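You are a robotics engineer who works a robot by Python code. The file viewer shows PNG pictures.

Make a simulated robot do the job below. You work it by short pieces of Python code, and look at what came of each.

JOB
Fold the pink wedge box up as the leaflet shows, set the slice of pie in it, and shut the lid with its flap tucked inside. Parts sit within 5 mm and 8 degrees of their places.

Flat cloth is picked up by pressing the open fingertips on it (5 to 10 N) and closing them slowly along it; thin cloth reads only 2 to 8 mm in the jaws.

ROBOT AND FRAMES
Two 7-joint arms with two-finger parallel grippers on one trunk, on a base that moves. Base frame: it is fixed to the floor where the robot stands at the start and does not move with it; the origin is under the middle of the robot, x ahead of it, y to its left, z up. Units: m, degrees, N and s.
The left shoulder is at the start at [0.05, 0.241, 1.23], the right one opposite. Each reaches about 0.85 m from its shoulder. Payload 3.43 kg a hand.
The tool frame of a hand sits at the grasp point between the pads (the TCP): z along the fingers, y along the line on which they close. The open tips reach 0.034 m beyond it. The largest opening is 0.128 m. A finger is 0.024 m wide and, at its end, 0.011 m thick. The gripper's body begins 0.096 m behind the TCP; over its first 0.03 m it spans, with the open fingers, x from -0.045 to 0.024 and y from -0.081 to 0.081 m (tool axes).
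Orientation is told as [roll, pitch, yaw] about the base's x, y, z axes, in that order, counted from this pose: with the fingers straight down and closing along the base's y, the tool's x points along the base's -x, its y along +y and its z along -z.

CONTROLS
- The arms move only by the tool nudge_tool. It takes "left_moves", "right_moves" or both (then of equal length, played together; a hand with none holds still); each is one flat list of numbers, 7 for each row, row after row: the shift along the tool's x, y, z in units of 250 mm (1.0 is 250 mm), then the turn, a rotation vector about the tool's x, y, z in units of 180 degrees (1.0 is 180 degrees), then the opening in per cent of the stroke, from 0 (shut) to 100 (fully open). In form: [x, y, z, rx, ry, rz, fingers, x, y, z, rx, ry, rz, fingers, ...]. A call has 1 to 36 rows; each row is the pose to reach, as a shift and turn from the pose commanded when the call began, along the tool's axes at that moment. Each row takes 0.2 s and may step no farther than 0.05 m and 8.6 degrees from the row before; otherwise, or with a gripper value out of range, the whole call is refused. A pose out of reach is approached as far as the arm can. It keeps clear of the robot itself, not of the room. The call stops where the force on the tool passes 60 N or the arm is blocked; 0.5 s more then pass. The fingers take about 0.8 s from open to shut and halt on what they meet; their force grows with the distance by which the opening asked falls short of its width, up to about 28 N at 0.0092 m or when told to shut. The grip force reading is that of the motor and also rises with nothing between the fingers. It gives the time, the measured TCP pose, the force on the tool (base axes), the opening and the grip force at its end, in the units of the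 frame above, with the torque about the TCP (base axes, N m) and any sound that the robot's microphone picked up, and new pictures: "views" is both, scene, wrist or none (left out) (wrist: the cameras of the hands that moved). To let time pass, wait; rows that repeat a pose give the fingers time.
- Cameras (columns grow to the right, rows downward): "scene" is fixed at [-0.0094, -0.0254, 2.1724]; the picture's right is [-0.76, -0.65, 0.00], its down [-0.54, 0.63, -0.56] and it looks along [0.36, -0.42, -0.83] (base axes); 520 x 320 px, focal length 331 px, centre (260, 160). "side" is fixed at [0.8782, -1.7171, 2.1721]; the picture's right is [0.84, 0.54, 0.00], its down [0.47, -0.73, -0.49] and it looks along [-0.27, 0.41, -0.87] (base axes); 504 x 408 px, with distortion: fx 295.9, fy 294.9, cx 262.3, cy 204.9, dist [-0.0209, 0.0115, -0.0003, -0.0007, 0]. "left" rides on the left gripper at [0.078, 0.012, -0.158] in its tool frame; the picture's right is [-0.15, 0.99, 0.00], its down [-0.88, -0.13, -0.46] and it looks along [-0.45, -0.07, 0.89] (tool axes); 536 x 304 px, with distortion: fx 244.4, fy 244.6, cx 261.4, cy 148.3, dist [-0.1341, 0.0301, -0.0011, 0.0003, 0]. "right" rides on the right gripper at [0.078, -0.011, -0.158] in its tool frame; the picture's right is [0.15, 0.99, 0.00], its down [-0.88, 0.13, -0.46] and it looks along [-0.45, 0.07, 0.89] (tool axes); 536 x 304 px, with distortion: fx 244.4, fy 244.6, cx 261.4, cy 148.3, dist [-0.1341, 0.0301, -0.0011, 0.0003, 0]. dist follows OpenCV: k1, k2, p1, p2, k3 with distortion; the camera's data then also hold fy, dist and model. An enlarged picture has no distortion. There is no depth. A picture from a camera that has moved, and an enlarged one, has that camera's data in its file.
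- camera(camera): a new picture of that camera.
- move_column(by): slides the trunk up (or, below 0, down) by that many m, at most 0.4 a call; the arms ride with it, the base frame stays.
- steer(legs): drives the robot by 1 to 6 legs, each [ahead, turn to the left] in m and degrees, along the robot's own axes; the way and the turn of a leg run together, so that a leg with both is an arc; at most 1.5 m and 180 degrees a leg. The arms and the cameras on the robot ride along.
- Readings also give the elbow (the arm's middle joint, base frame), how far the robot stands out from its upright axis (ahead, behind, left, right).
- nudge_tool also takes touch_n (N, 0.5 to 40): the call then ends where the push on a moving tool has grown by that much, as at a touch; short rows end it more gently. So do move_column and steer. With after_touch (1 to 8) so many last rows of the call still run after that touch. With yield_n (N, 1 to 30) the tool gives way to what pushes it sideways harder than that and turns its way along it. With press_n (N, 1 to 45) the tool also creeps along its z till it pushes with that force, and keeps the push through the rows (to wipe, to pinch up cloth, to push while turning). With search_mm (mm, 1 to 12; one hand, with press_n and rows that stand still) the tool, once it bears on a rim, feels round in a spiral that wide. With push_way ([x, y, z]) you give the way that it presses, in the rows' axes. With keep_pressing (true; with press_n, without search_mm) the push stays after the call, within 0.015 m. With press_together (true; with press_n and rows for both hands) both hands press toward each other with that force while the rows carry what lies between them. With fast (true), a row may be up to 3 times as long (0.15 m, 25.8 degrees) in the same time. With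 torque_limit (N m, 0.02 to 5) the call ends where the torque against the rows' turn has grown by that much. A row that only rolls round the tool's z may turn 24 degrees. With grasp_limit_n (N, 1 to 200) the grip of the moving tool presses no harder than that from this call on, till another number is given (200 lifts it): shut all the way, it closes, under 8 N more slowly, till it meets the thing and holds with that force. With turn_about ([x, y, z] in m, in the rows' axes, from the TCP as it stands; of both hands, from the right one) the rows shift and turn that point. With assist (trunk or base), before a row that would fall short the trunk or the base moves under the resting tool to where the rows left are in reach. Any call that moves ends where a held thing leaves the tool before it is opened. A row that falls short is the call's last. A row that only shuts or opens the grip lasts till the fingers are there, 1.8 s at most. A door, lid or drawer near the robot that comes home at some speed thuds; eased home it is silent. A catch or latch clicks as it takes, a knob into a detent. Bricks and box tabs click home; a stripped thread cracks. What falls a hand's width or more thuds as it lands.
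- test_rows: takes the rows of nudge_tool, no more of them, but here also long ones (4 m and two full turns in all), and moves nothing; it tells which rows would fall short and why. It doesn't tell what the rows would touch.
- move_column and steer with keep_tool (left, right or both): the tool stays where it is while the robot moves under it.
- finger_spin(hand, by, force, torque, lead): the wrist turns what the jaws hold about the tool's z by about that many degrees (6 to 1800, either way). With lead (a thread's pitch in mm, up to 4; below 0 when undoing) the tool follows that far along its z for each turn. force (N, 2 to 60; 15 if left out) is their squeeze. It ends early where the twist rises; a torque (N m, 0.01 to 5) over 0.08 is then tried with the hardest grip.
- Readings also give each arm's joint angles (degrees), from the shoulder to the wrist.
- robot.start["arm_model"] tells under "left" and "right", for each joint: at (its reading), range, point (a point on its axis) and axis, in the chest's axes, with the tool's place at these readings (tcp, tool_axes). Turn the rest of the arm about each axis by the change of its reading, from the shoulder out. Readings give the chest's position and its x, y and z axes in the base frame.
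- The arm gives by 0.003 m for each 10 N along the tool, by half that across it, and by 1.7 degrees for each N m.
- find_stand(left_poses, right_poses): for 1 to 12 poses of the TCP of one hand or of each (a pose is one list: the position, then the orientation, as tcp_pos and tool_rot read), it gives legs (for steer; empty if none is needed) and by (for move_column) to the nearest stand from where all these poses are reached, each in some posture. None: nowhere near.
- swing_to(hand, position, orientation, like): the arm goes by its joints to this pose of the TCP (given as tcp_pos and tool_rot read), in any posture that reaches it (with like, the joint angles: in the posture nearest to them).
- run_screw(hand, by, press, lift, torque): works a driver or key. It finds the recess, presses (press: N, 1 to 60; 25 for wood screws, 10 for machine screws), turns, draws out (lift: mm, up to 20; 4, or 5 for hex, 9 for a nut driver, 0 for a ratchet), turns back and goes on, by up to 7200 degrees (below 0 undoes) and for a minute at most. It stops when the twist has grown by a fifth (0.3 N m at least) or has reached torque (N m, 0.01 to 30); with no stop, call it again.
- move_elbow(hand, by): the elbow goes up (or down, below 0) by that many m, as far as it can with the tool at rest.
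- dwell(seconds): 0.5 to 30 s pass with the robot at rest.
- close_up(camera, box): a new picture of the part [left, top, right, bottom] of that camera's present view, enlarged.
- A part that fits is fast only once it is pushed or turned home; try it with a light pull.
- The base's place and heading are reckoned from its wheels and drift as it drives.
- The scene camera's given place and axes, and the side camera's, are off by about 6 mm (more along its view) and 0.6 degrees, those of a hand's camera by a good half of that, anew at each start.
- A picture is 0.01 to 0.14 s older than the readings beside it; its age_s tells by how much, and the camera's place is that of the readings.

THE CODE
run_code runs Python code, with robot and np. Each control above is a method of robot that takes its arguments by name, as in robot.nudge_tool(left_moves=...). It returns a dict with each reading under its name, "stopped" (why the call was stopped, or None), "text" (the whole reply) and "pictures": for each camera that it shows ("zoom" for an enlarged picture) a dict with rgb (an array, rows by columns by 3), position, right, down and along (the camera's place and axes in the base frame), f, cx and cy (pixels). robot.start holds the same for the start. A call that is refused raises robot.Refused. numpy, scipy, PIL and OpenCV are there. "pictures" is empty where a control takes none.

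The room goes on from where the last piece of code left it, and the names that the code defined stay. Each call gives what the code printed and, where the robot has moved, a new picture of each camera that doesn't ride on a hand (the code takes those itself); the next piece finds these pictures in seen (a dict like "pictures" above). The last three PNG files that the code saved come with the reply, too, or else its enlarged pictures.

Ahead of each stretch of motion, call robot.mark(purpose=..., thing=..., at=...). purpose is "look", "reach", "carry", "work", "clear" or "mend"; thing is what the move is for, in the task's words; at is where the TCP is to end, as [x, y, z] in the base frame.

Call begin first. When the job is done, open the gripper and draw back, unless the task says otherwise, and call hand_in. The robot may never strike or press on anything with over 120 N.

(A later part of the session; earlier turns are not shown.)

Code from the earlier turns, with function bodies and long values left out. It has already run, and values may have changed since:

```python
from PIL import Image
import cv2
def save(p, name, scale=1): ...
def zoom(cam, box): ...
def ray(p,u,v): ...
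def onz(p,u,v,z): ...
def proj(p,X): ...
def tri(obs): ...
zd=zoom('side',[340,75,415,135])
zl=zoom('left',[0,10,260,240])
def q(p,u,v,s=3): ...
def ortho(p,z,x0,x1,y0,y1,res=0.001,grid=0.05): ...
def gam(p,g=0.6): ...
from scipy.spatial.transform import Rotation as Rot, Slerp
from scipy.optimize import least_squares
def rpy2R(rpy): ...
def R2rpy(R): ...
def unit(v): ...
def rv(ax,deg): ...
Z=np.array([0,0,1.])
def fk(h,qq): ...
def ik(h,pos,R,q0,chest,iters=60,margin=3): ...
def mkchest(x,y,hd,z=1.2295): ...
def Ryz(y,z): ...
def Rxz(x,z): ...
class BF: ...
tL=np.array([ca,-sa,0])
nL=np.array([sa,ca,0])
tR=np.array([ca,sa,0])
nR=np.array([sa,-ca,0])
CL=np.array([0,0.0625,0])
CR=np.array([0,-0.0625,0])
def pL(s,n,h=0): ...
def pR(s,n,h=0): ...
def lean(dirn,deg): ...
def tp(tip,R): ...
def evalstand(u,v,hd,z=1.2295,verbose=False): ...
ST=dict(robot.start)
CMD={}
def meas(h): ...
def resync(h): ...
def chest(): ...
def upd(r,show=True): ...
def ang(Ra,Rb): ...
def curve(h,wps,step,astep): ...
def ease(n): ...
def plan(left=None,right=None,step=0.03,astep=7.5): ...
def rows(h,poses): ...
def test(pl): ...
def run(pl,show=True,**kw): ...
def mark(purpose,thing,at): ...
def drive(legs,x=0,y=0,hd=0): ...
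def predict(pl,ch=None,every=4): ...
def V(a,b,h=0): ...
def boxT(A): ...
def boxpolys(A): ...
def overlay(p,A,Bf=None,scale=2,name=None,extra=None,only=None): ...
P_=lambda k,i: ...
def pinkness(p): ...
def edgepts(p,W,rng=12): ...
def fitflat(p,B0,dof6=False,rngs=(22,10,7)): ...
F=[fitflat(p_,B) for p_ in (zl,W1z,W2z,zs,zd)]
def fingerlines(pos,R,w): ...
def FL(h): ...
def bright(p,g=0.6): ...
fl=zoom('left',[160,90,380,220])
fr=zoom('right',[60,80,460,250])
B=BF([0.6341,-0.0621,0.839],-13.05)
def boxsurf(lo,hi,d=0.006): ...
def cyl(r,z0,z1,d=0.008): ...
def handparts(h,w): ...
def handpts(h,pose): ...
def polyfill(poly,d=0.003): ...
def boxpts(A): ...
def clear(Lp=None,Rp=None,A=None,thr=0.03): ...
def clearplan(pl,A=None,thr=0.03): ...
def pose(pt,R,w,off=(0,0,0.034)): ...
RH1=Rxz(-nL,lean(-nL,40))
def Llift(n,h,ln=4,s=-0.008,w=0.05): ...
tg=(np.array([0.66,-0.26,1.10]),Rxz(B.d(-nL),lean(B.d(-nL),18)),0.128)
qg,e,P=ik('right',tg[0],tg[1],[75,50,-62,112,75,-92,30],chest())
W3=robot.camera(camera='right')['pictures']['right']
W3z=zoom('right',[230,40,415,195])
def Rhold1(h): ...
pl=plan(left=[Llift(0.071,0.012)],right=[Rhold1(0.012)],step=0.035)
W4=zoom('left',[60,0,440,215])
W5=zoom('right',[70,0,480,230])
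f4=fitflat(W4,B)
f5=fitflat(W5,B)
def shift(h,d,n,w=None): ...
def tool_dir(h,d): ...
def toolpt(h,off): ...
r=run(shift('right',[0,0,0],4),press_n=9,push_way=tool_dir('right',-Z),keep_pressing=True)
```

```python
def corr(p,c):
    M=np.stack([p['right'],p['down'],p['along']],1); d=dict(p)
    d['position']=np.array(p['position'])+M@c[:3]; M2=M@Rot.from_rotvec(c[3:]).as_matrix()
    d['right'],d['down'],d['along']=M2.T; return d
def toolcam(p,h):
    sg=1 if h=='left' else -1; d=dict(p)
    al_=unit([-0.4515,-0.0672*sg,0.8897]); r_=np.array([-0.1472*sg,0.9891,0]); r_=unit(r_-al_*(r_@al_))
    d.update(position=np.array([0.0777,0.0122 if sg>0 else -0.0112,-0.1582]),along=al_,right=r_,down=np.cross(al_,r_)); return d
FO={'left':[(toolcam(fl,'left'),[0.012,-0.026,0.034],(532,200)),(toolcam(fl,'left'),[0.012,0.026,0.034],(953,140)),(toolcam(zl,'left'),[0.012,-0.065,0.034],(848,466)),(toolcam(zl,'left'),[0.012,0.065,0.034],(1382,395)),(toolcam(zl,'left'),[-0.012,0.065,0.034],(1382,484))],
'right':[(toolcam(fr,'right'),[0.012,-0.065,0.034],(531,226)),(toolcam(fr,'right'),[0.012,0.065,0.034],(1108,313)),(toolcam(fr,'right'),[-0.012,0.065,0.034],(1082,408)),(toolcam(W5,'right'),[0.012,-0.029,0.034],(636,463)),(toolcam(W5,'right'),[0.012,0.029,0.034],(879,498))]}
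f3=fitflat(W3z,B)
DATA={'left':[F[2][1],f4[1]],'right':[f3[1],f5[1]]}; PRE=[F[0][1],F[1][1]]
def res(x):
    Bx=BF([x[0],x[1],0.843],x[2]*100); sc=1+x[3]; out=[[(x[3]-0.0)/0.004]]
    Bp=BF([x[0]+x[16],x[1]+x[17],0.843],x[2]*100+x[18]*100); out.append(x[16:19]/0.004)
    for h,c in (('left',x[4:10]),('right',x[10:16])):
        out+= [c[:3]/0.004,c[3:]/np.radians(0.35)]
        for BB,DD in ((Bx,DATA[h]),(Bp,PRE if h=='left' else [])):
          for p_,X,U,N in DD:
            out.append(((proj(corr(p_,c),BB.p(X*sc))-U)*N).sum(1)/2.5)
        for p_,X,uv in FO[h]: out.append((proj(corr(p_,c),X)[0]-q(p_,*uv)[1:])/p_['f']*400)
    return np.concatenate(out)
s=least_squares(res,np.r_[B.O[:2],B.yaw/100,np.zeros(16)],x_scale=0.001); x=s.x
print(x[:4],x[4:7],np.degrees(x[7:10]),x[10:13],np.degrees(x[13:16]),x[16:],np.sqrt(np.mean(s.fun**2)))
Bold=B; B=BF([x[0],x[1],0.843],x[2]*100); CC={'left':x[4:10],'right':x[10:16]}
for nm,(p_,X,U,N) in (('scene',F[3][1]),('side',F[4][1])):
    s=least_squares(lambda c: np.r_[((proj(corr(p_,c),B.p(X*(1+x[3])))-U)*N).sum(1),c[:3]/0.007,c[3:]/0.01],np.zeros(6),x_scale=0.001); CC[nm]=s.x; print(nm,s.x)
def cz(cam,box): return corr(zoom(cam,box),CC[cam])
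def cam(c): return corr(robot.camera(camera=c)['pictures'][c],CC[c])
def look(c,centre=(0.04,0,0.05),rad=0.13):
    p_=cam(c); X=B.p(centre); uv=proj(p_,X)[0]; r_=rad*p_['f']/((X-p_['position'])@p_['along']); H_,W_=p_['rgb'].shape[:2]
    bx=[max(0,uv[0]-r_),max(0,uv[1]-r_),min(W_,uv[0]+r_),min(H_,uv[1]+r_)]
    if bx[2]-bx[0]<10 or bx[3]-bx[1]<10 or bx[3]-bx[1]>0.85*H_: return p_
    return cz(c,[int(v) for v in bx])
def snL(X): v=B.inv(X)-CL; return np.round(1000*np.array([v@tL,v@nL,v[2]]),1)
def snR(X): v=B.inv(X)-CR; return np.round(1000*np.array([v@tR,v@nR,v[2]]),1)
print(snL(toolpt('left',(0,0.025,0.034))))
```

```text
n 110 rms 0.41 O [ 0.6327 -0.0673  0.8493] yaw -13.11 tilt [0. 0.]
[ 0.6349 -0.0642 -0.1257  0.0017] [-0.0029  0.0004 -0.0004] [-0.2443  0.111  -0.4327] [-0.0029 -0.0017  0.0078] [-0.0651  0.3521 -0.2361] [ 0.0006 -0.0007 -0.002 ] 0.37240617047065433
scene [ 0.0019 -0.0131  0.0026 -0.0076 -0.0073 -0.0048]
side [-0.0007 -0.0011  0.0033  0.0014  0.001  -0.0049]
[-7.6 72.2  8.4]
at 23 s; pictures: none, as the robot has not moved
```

```python
def line(h,ps,n):
    p0,R0_,w0=CMD[h]; sl=Slerp([0,1],Rot.from_matrix([R0_,ps[1]]))
    return {h:[(p0+(ps[0]-p0)*s,sl(s).as_matrix(),w0+(ps[2]-w0)*s) for s in np.arange(1,n+1)/n]}
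mark('reach','left side wall of the box',Llift(0.063,-0.002,4,-0.0105)[0])
r=run(line('left',Llift(0.068,-0.005,4,-0.0115),7),touch_n=2.0); print(snL(toolpt('left',(0,0.025,0.034))))
r=run(shift('left',B.d(-nL)*0.010,8),touch_n=3.5); print(snL(toolpt('left',(0,0.025,0.034))))
z_=look('left',pL(0,0.05),0.05); overlay(bright(z_,0.6),{},None,2,'a.png')
z_=look('right',pL(0,0.05),0.08); save(bright(z_),'b.png',2)
```

```text
>> left joints allow a turn about the tool's z of: [150.0, -160.0]
>> stops so far: 1
>> stopped in row 7 (left hand): the force on the tool changed by as much as was asked; the commanded pose now lies on the row's line, as far along as the tool got
l tip(box mm) [  8.4 106.   -0.3] err [0. 0. 0.] F(box) [ 0.5 -0.7  1.2] M [0.05 0.02 0.02] w 0.0501 0.0 q [  56.   -3.  -33.   51.   30. -103.  -28.] elb [0.38 0.08 1.07]
r tip(box mm) [11.5 -0.7  7.3] err [0.  0.1 0. ] F(box) [ 1.4 -3.4  8. ] M [ 0.04 -0.01  0.03] w 0.0561 0.0 q [ 49.  33. -76. 110.  28. -61.  45.] elb [ 0.53 -0.51  1.06]
t 25.3 elbow-wall 0.109 chest z 1.2279 stopped stopped in row 7 (left hand): the force on the tool changed by as much as was asked; the commanded pose now lies on the row's line, as far along as the tool got
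[-9.7 68.2 -2.1]
>> left joints allow a turn about the tool's z of: [150.0, -150.0]
>> stops so far: 1
>> stopped in row 6 (left hand): the force on the tool changed by as much as was asked; the commanded pose now lies on the row's line, as far along as the tool got
l tip(box mm) [  5.9 103.   -0.7] err [0. 0. 0.] F(box) [ 1.  -1.   0.9] M [ 0.06 -0.01  0.01] w 0.0502 0.0 q [  55.   -3.  -33.   52.   29. -104.  -27.] elb [0.38 0.08 1.06]
r tip(box mm) [11.5 -0.7  7.3] err [0.  0.1 0. ] F(box) [ 0.4 -3.5  8.5] M [-0.01 -0.   -0.04] w 0.0561 0.0 q [ 49.  33. -76. 110.  28. -61.  45.] elb [ 0.53 -0.51  1.06]
t 27.0 elbow-wall 0.11 chest z 1.2279 stopped stopped in row 6 (left hand): the force on the tool changed by as much as was asked; the commanded pose now lies on the row's line, as far along as the tool got
[-10.8  64.5  -2.3]
at 27 s; pictures: scene, side, a.png, b.png
```

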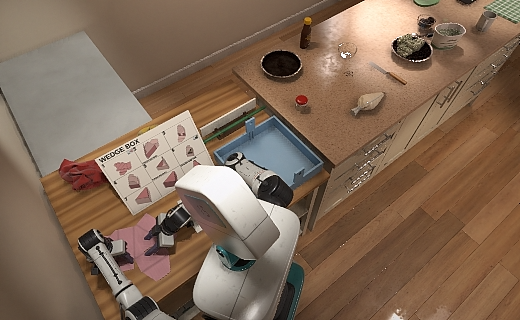

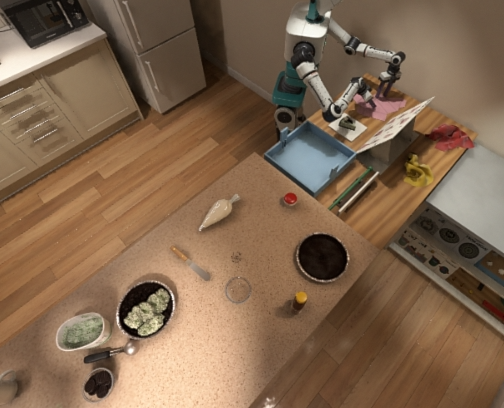

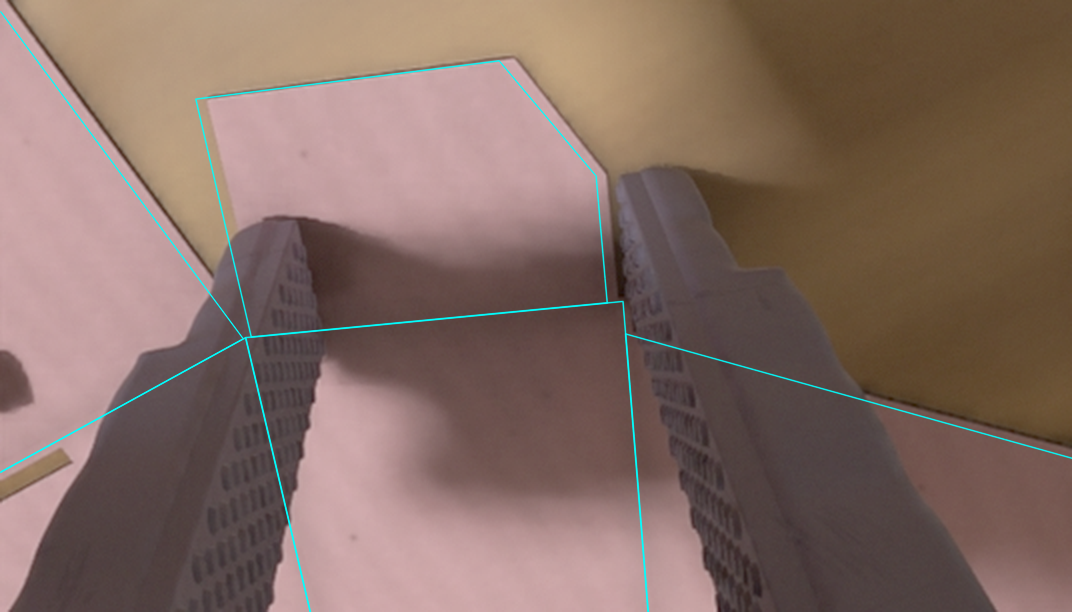

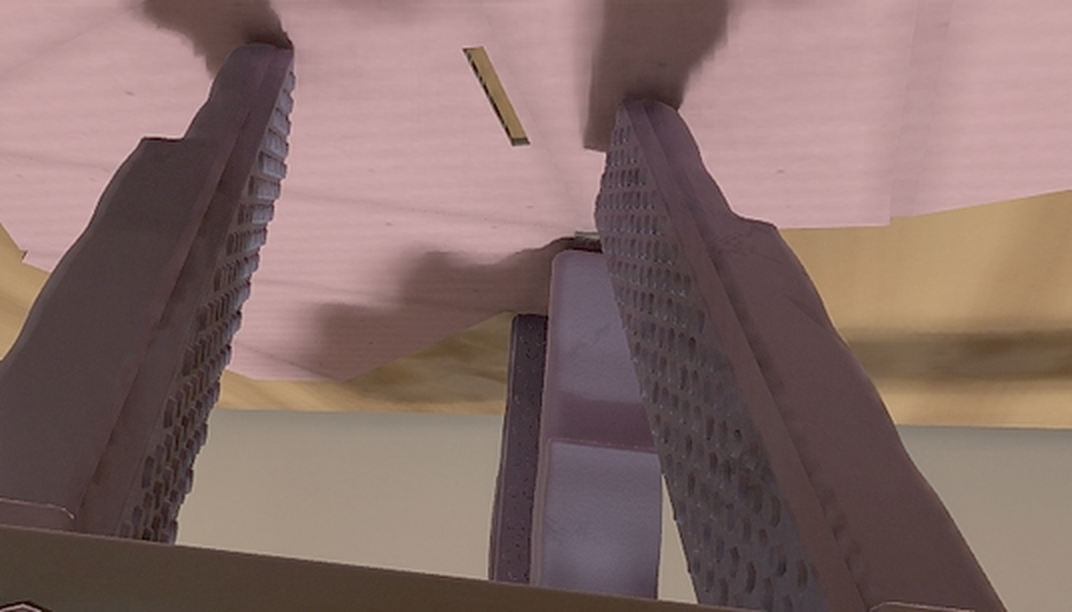

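```python
def arcL(th,r=0.0645,ln=4,s=-0.0105,dh=-0.002,w=0.05):
    t=np.radians(th); return Llift(r*np.cos(t),r*np.sin(t)+dh,ln,s,w)
pl={'left':[arcL(t) for t in (0,0,0,1,2.5,4.5,7,10,13,16,19,22)]}
mark('work','left side wall of the box',pl['left'][-1][0])
r=run(pl,press_n=3.5,push_way=tool_dir('left',B.d(-nL))); print(snL(toolpt('left',(0,0.025,0.034))))
z_=look('left',pL(0,0.05),0.08); overlay(bright(z_,0.6),dict(wL=22),None,2,'a.png')
z_=look('right',pL(0.04,0.05),0.11); overlay(bright(z_),dict(wL=22),None,2,'b.png');
```

```text
>> left joints allow a turn about the tool's z of: [160.0, -120.0]
>> stops so far: 1
l tip(box mm) [-0.3 86.9 24.9] err [0. 0. 0.] F(box) [ 0.8 -0.1  0.5] M [ 0.02 -0.02 -0.01] w 0.0503 0.1 q [  55.   -3.  -32.   57.   30. -109.  -25.] elb [0.38 0.08 1.07]
r tip(box mm) [11.5 -0.5  7.4] err [0.  0.2 0. ] F(box) [-0.1 -3.   9. ] M [ 0.   -0.02 -0.02] w 0.0561 0.1 q [ 49.  33. -76. 110.  28. -61.  45.] elb [ 0.53 -0.51  1.06]
t 29.9 elbow-wall 0.111 chest z 1.2279 stopped None
[-9.9 47.1 22.9]
at 30 s; pictures: scene, side, a.png, b.png
```

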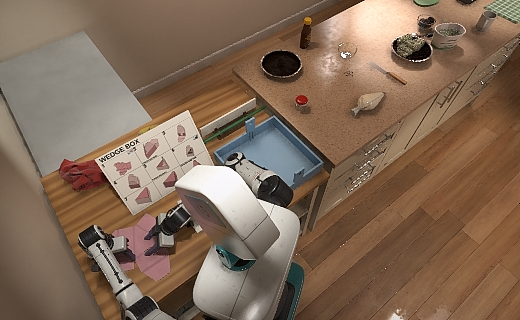

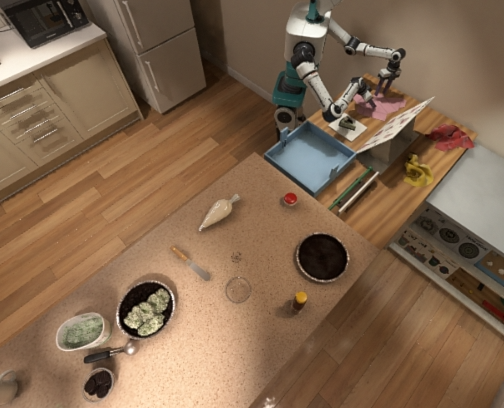

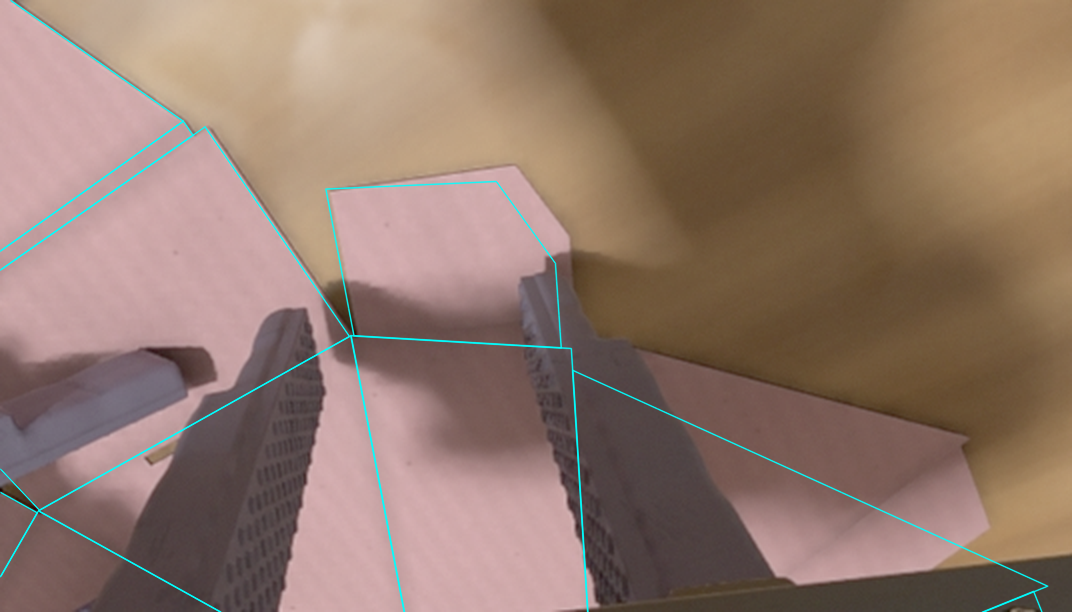

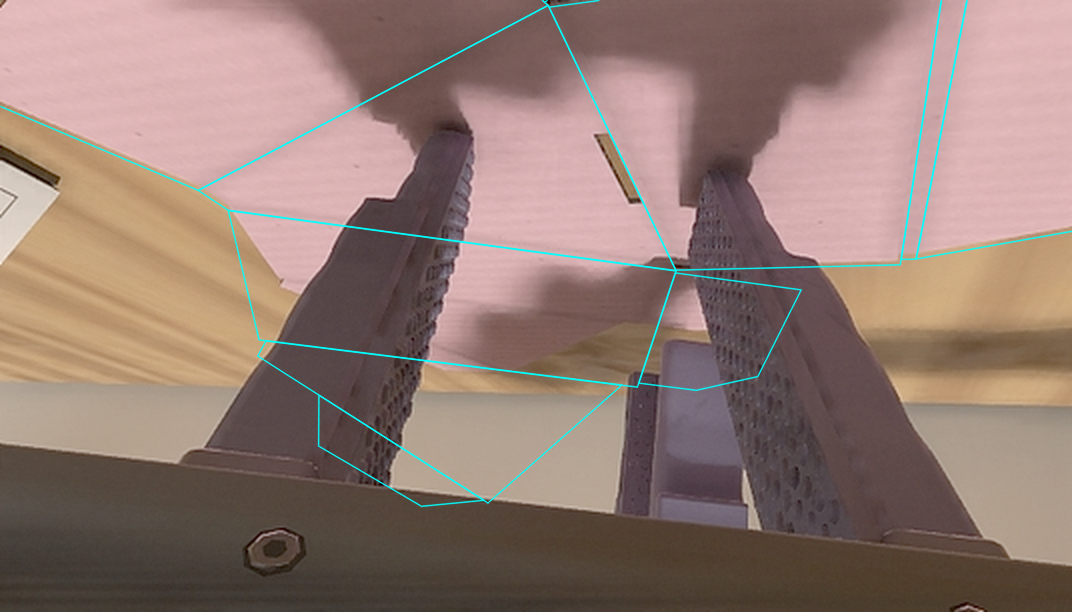

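```python
z1_=look('left',pL(0.01,0.08),0.07); overlay(bright(z1_,0.6),{},None,3,'a.png')
z2_=look('right',pL(0.04,0.10),0.06); overlay(bright(z2_),{},None,3,'b.png',only=['none'])
z3_=look('side',pL(0.08,0.08),0.13); save(bright(z3_),'c.png',3)
fitflat(look('left',pL(0,0.0),0.2),B); fitflat(look('right',pL(0,0.0),0.2),B);
```

```text
n 51 rms 0.23 O [ 0.6352 -0.0632  0.8443] yaw -12.61 tilt [0. 0.]
n 86 rms 0.38 O [ 0.6355 -0.0632  0.8415] yaw -12.69 tilt [0. 0.]
at 30 s; pictures: a.png, b.png, c.png
```

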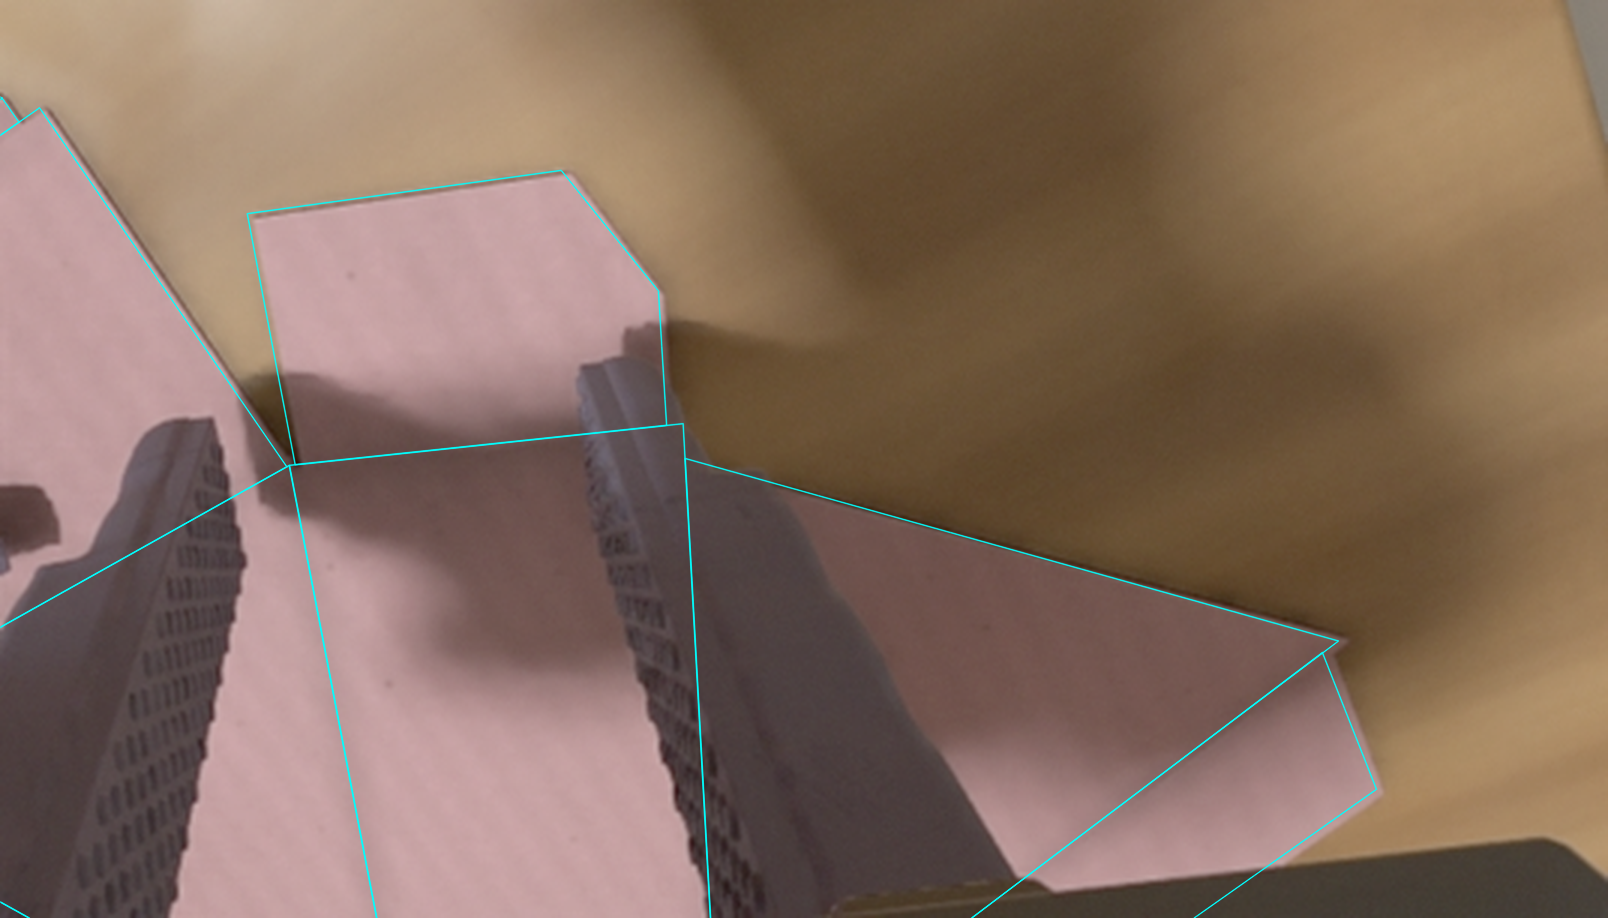

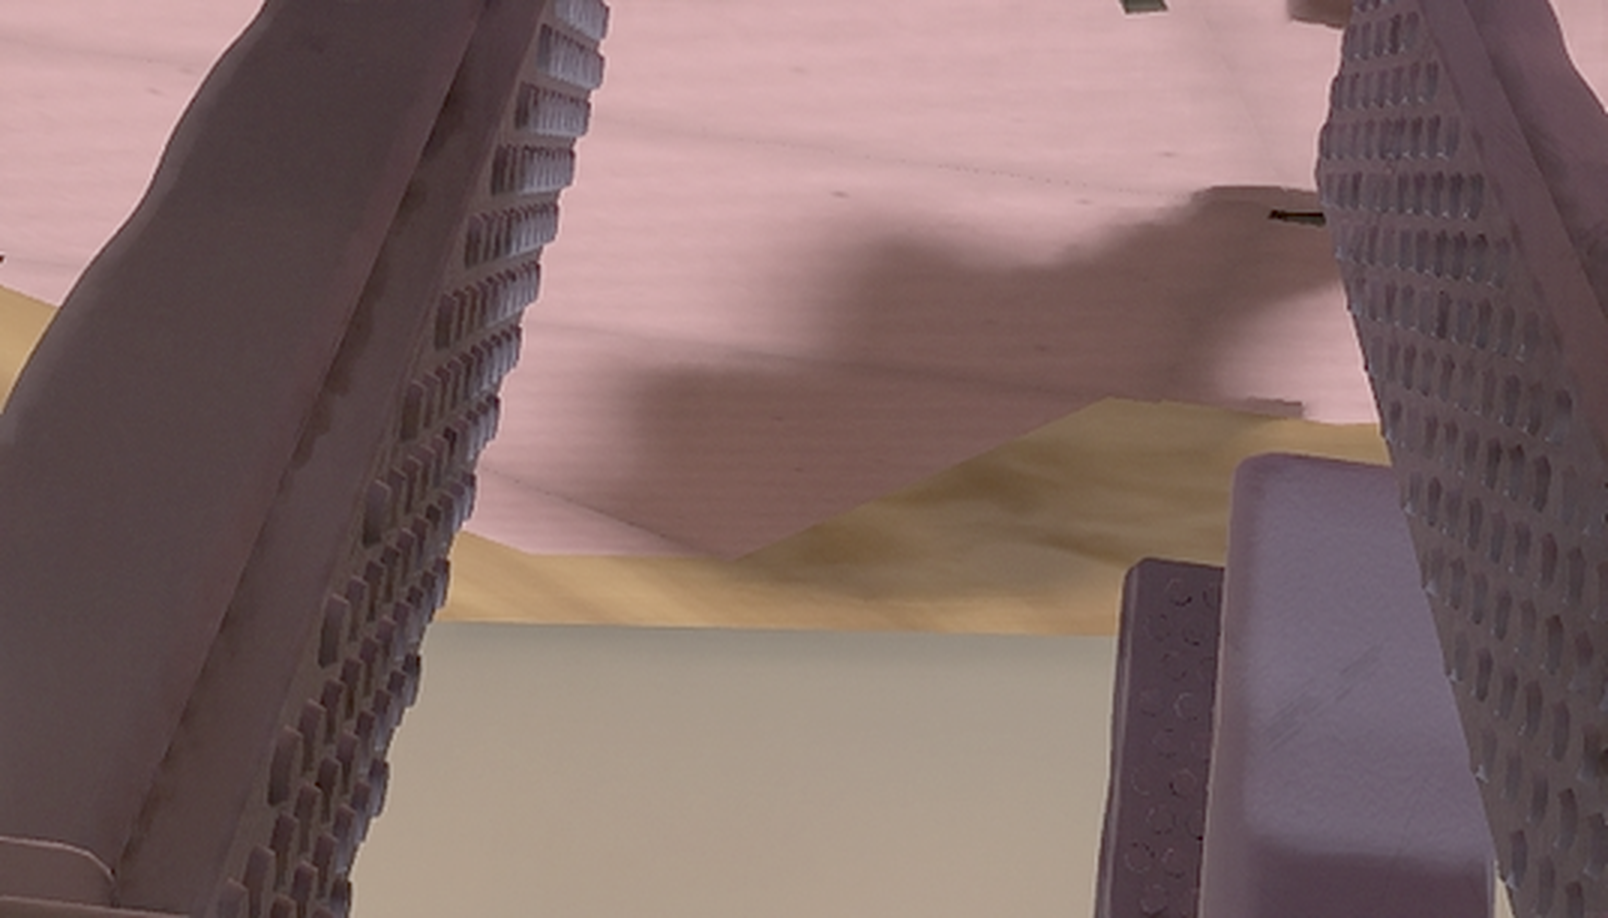

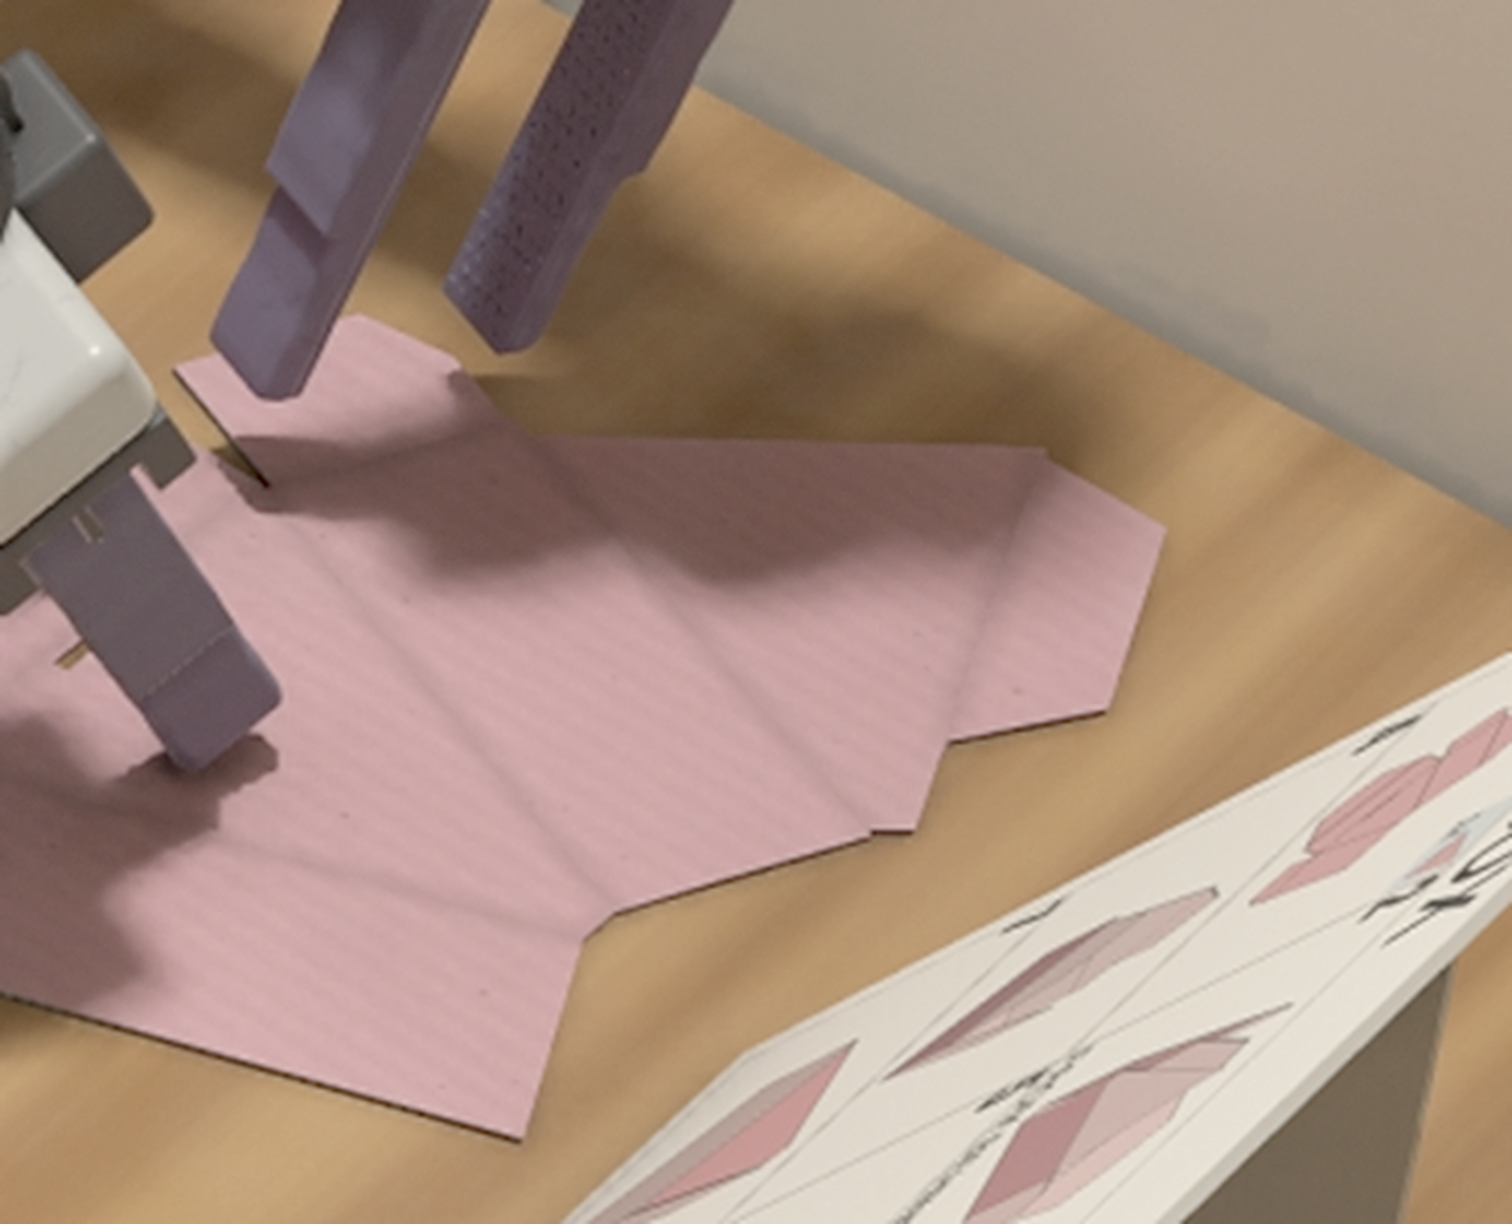

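```python
B=BF([0.6353,-0.0632,0.8428],-12.65)
mark('mend','left side wall of the box',Llift(0.0645,-0.002,2,-0.0075,0.07)[0])
r=run(plan(left=[Llift(0.064,0.012,2,-0.0075,0.07),Llift(0.0675,0.003,2,-0.0075,0.07)],step=0.012),show=False)
r=run(shift('left',[0,0,-0.008],6),touch_n=2.0); print(snL(toolpt('left',(0,0.035,0.034))),snL(toolpt('left',(0,-0.035,0.034))))
r=run(shift('left',B.d(-nL)*0.008,8),touch_n=3.5); print(snL(toolpt('left',(0,0.035,0.034))))
r=run(shift('left',B.d(-nL)*0.0008-0.0003*Z,2)); print(snL(toolpt('left',(0,0.035,0.034))))
z_=look('left',pL(0,0.06),0.03); save(bright(z_,0.5),'a.png',2)
z_=look('side',pL(0,0.05),0.06); save(bright(z_),'b.png',2)
```

```text
>> left joints allow a turn about the tool's z of: [160.0, -130.0]
>> stops so far: 1
>> stopped in row 6 (left hand): the force on the tool changed by as much as was asked; the commanded pose now lies on the row's line, as far along as the tool got
l tip(box mm) [ 7.7 95.1 -0.8] err [0. 0. 0.] F(box) [-1.6 -0.7  1.4] M [ 0.03 -0.    0.03] w 0.0701 0.0 q [  54.   -3.  -34.   54.   28. -104.  -26.] elb [0.38 0.08 1.06]
r tip(box mm) [11.2 -1.6  7.6] err [0.  0.2 0. ] F(box) [ 0.2 -3.5  8.4] M [ 0.04 -0.01 -0.02] w 0.0561 0.2 q [ 49.  33. -76. 110.  28. -61.  45.] elb [ 0.53 -0.51  1.06]
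t 32.5 elbow-wall 0.113 chest z 1.2279 stopped stopped in row 6 (left hand): the force on the tool changed by as much as was asked; the commanded pose now lies on the row's line, as far along as the tool got
[-5.8 67.9 -2. ] [-6.1 -2.   0.4]
>> left joints allow a turn about the tool's z of: [160.0, -120.0]
>> stops so far: 1
>> stopped in row 8 (left hand): the force on the tool changed by as much as was asked; the commanded pose now lies on the row's line, as far along as the tool got
l tip(box mm) [ 4.8 90.  -1.8] err [0. 0. 0.] F(box) [1.1 2.3 0.1] M [ 0.09 -0.05 -0.01] w 0.0708 0.8 q [  53.   -3.  -34.   56.   28. -104.  -25.] elb [0.37 0.08 1.06]
r tip(box mm) [11.3 -1.5  7.6] err [0.1 0.2 0. ] F(box) [-0.3 -2.8  9.3] M [ 0.01  0.02 -0.01] w 0.0561 0.1 q [ 49.  33. -76. 110.  28. -61.  45.] elb [ 0.53 -0.51  1.06]
t 34.6 elbow-wall 0.115 chest z 1.2279 stopped stopped in row 8 (left hand): the force on the tool changed by as much as was asked; the commanded pose now lies on the row's line, as far along as the tool got
[-6.5 62.1 -2.8]
>> left joints allow a turn about the tool's z of: [160.0, -120.0]
>> stops so far: 1
l tip(box mm) [ 4.7 90.  -2.2] err [ 0.5  0.6 -0.1] F(box) [0.3 1.8 0.7] M [ 0.11 -0.02  0.06] w 0.0708 1.2 q [  53.   -3.  -35.   56.   28. -104.  -25.] elb [0.37 0.08 1.06]
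r tip(box mm) [11.3 -1.4  7.6] err [0.1 0.3 0. ] F(box) [-0.4 -3.5  9.1] M [-0.01 -0.02 -0.06] w 0.0561 0.0 q [ 49.  33. -76. 110.  28. -61.  45.] elb [ 0.53 -0.51  1.06]
t 35.1 elbow-wall 0.116 chest z 1.2279 stopped None
[-6.6 62.1 -3.2]
at 35 s; pictures: scene, side, a.png, b.png
```

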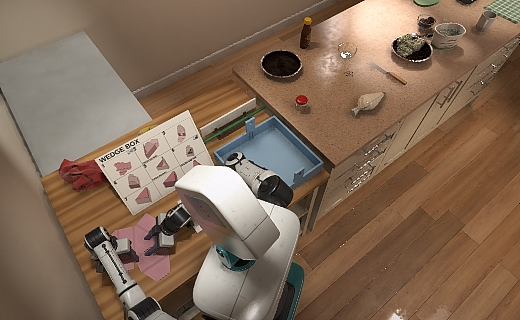

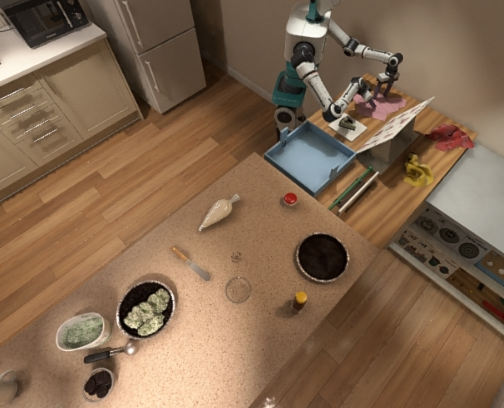

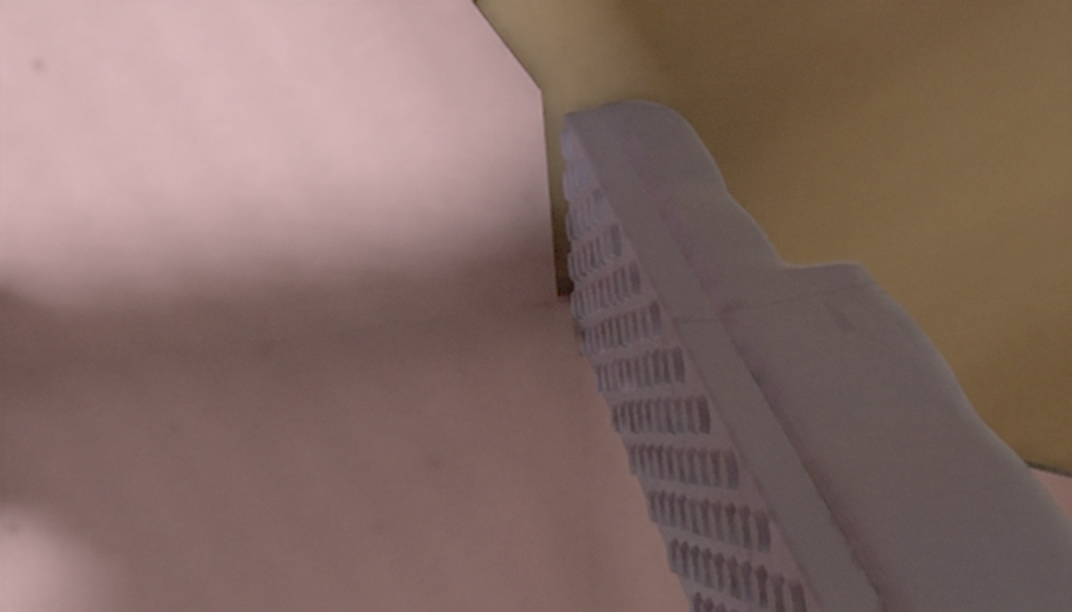

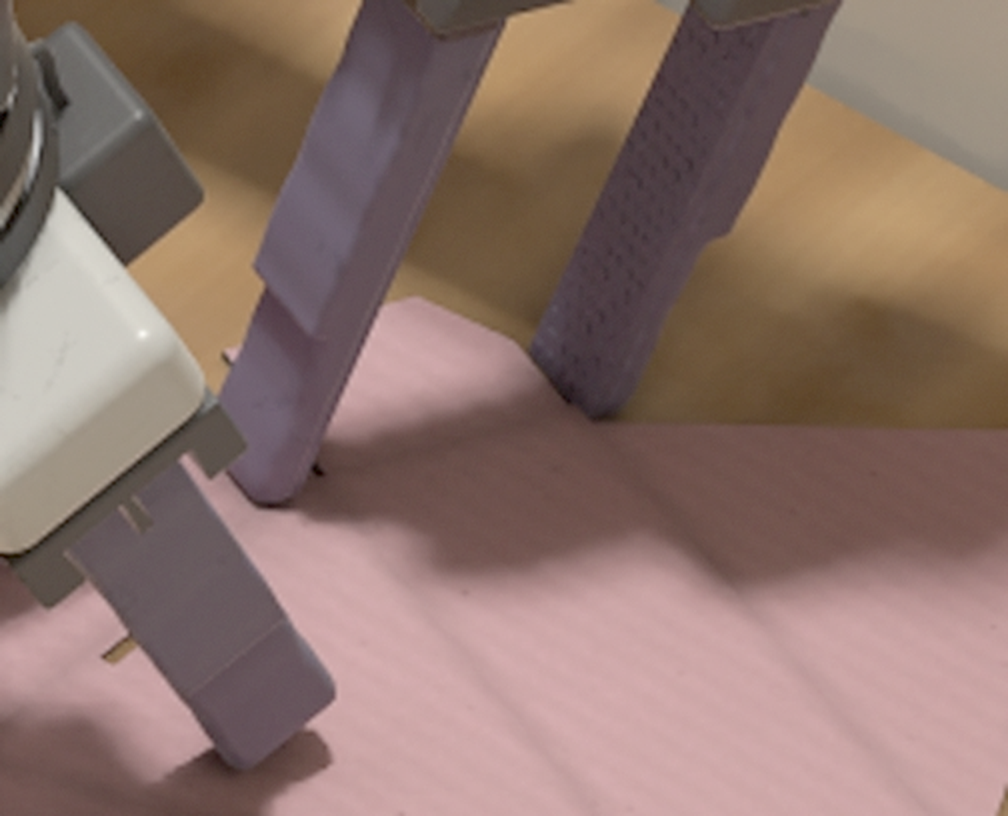

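```python
mark('work','left side wall of the box',arcL(14,w=0.07)[0])
r=run(shift('left',B.d(-nL)*0.0015-0.0004*Z,2)); print(snL(toolpt('left',(0,0.035,0.034))))
F_=np.array(ST['left_force'])@B.d(nL); print('push',F_)
def relarc(h,base,ths,nvec,r_,th0=0):
    p0,R_,w=base; t0=np.radians(th0)
    return {h:[(p0+B.d(nvec)*r_*(np.cos(np.radians(t))-np.cos(t0))+Z*r_*(np.sin(np.radians(t))-np.sin(t0)),R_,w) for t in ths]}
L0=CMD['left']
if F_>2:
    r=run(relarc('left',L0,(2,5,9,14),nL,0.064)); print(snL(toolpt('left',(0,0.035,0.034))))
z_=look('left',pL(0,0.06),0.04); save(bright(z_,0.5),'a.png',2)
z_=look('side',pL(0.04,0.06),0.11); save(bright(z_),'b.png',2)
```

```text
>> left joints allow a turn about the tool's z of: [160.0, -120.0]
>> stops so far: 1
l tip(box mm) [ 5.4 90.2 -1. ] err [2.  1.9 1.5] F(box) [0.9 5.6 1.2] M [ 0.19 -0.06  0.07] w 0.0713 2.6 q [  53.   -3.  -35.   57.   27. -104.  -24.] elb [0.37 0.08 1.06]
r tip(box mm) [11.3 -1.4  7.6] err [0.1 0.3 0. ] F(box) [-1.1 -4.   9.9] M [-0.   -0.04  0.03] w 0.0561 0.1 q [ 49.  33. -76. 110.  28. -61.  45.] elb [ 0.53 -0.51  1.06]
t 35.8 elbow-wall 0.116 chest z 1.2279 stopped None
[-6.2 62.5 -1.9]
push 5.5184122469882775
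>> left joints allow a turn about the tool's z of: [160.0, -120.0]
>> stops so far: 1
l tip(box mm) [ 3.3 87.3 12.3] err [ 0.6  1.1 -0.7] F(box) [-0.4 -0.2  0.2] M [-0.01  0.02 -0.01] w 0.0704 0.1 q [  54.   -3.  -34.   58.   28. -107.  -24.] elb [0.38 0.08 1.06]
r tip(box mm) [11.3 -1.4  7.6] err [0.1 0.3 0. ] F(box) [-0.5 -3.1  8.6] M [ 0.01  0.01 -0.02] w 0.0561 0.1 q [ 49.  33. -76. 110.  28. -61.  45.] elb [ 0.53 -0.51  1.06]
t 37.6 elbow-wall 0.116 chest z 1.2279 stopped None
[-6.7 59.  11.2]
at 38 s; pictures: scene, side, a.png, b.png
```

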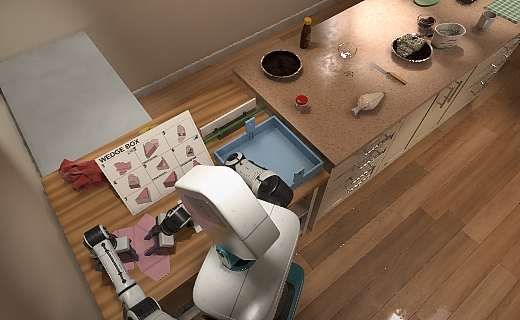

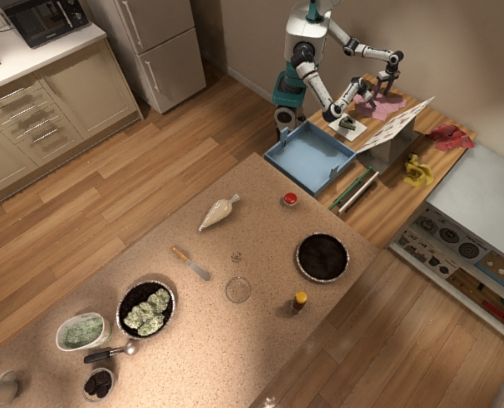

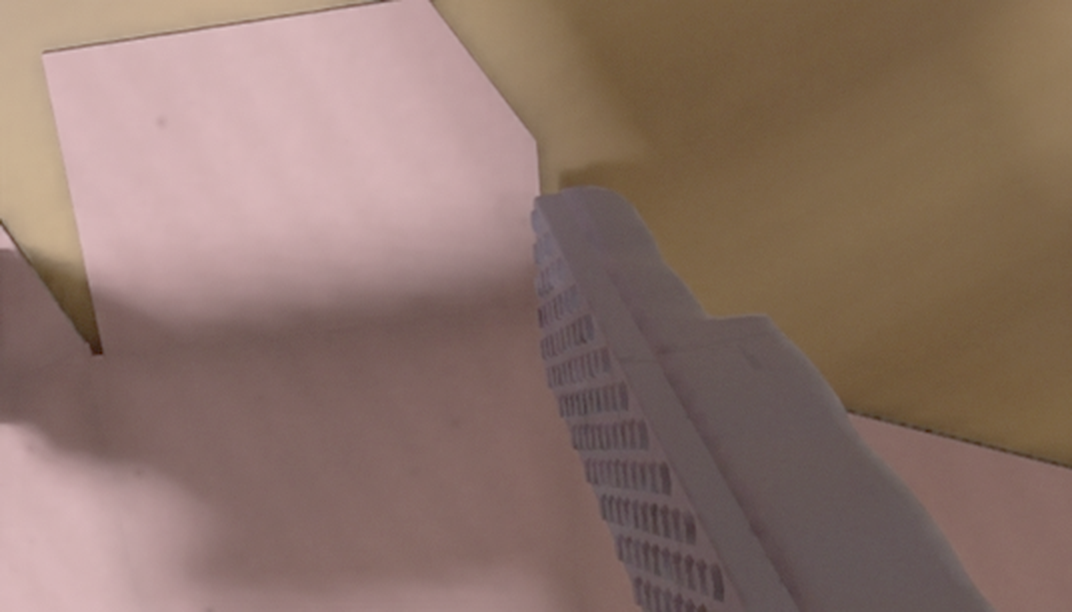

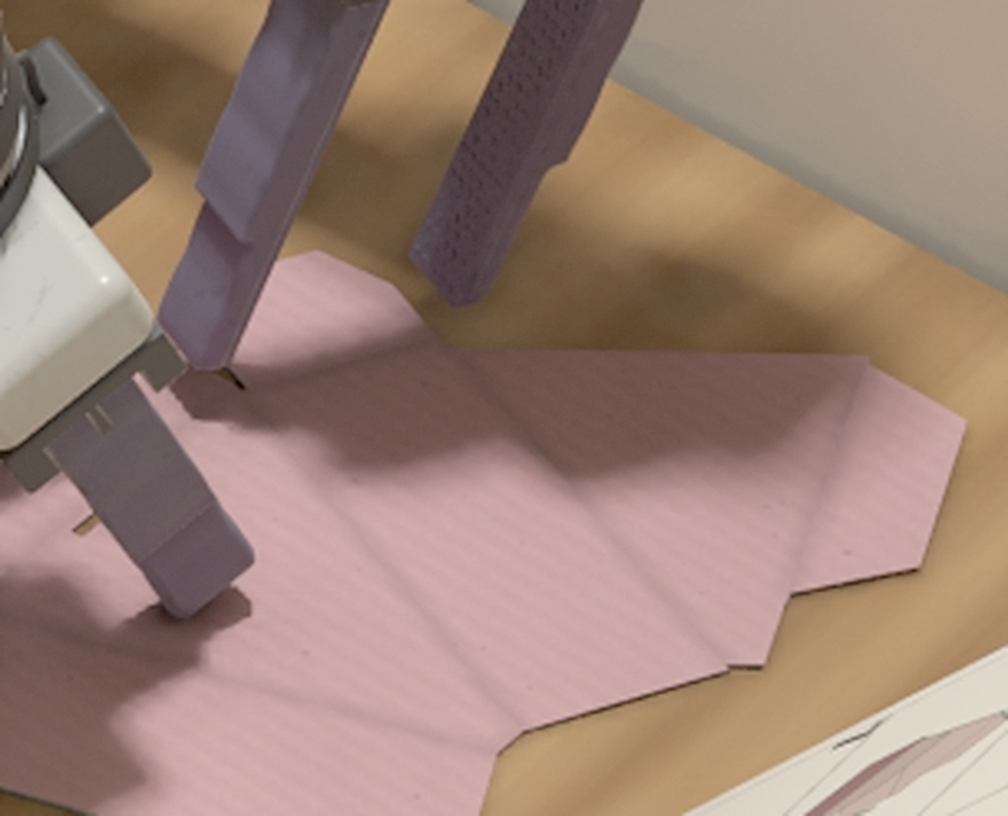

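```python
z4_=look('right',pL(0.04,0.10),0.06)
print(z4_['cx'],z2_['cx'],z4_['cy'],z2_['cy'],z4_['f'],z2_['f'])
def samecam(pa,pb):
    Ka=np.array([[pa['f'],0,pa['cx']],[0,pa['f'],pa['cy']],[0,0,1]]);Kb=np.array([[pb['f'],0,pb['cx']],[0,pb['f'],pb['cy']],[0,0,1]])
    return cv2.warpPerspective(pb['rgb'],Ka@np.linalg.inv(Kb),pa['rgb'].shape[1::-1])
d=np.abs(z4_['rgb'].astype(int)-samecam(z4_,z2_)).astype(np.uint8)
Image.fromarray(np.vstack([gam(z4_),np.clip(d.astype(int)*4,0,255).astype(np.uint8)])).resize((1072,1224)).save('a.png')
zd2=zoom('side',[340,75,415,135]); d=np.abs(zd2['rgb'].astype(int)-zd['rgb'])
Image.fromarray(np.clip(d*3,0,255).astype(np.uint8)).resize((1512,1224)).save('b.png')
z5_=look('right',pR(0.125,0.05),0.022); save(bright(z5_,0.5),'c.png',2); print(z5_['f'],np.linalg.norm(z5_['position']-B.p(pR(0.125,0.06))),B.inv(z5_['position']))
```

```text
319.7 319.7 67.9 67.9 857.0 857.0
1173.3 0.23382257853859145 [-0.0484 -0.1687  0.0976]
at 38 s; pictures: a.png, b.png, c.png
```

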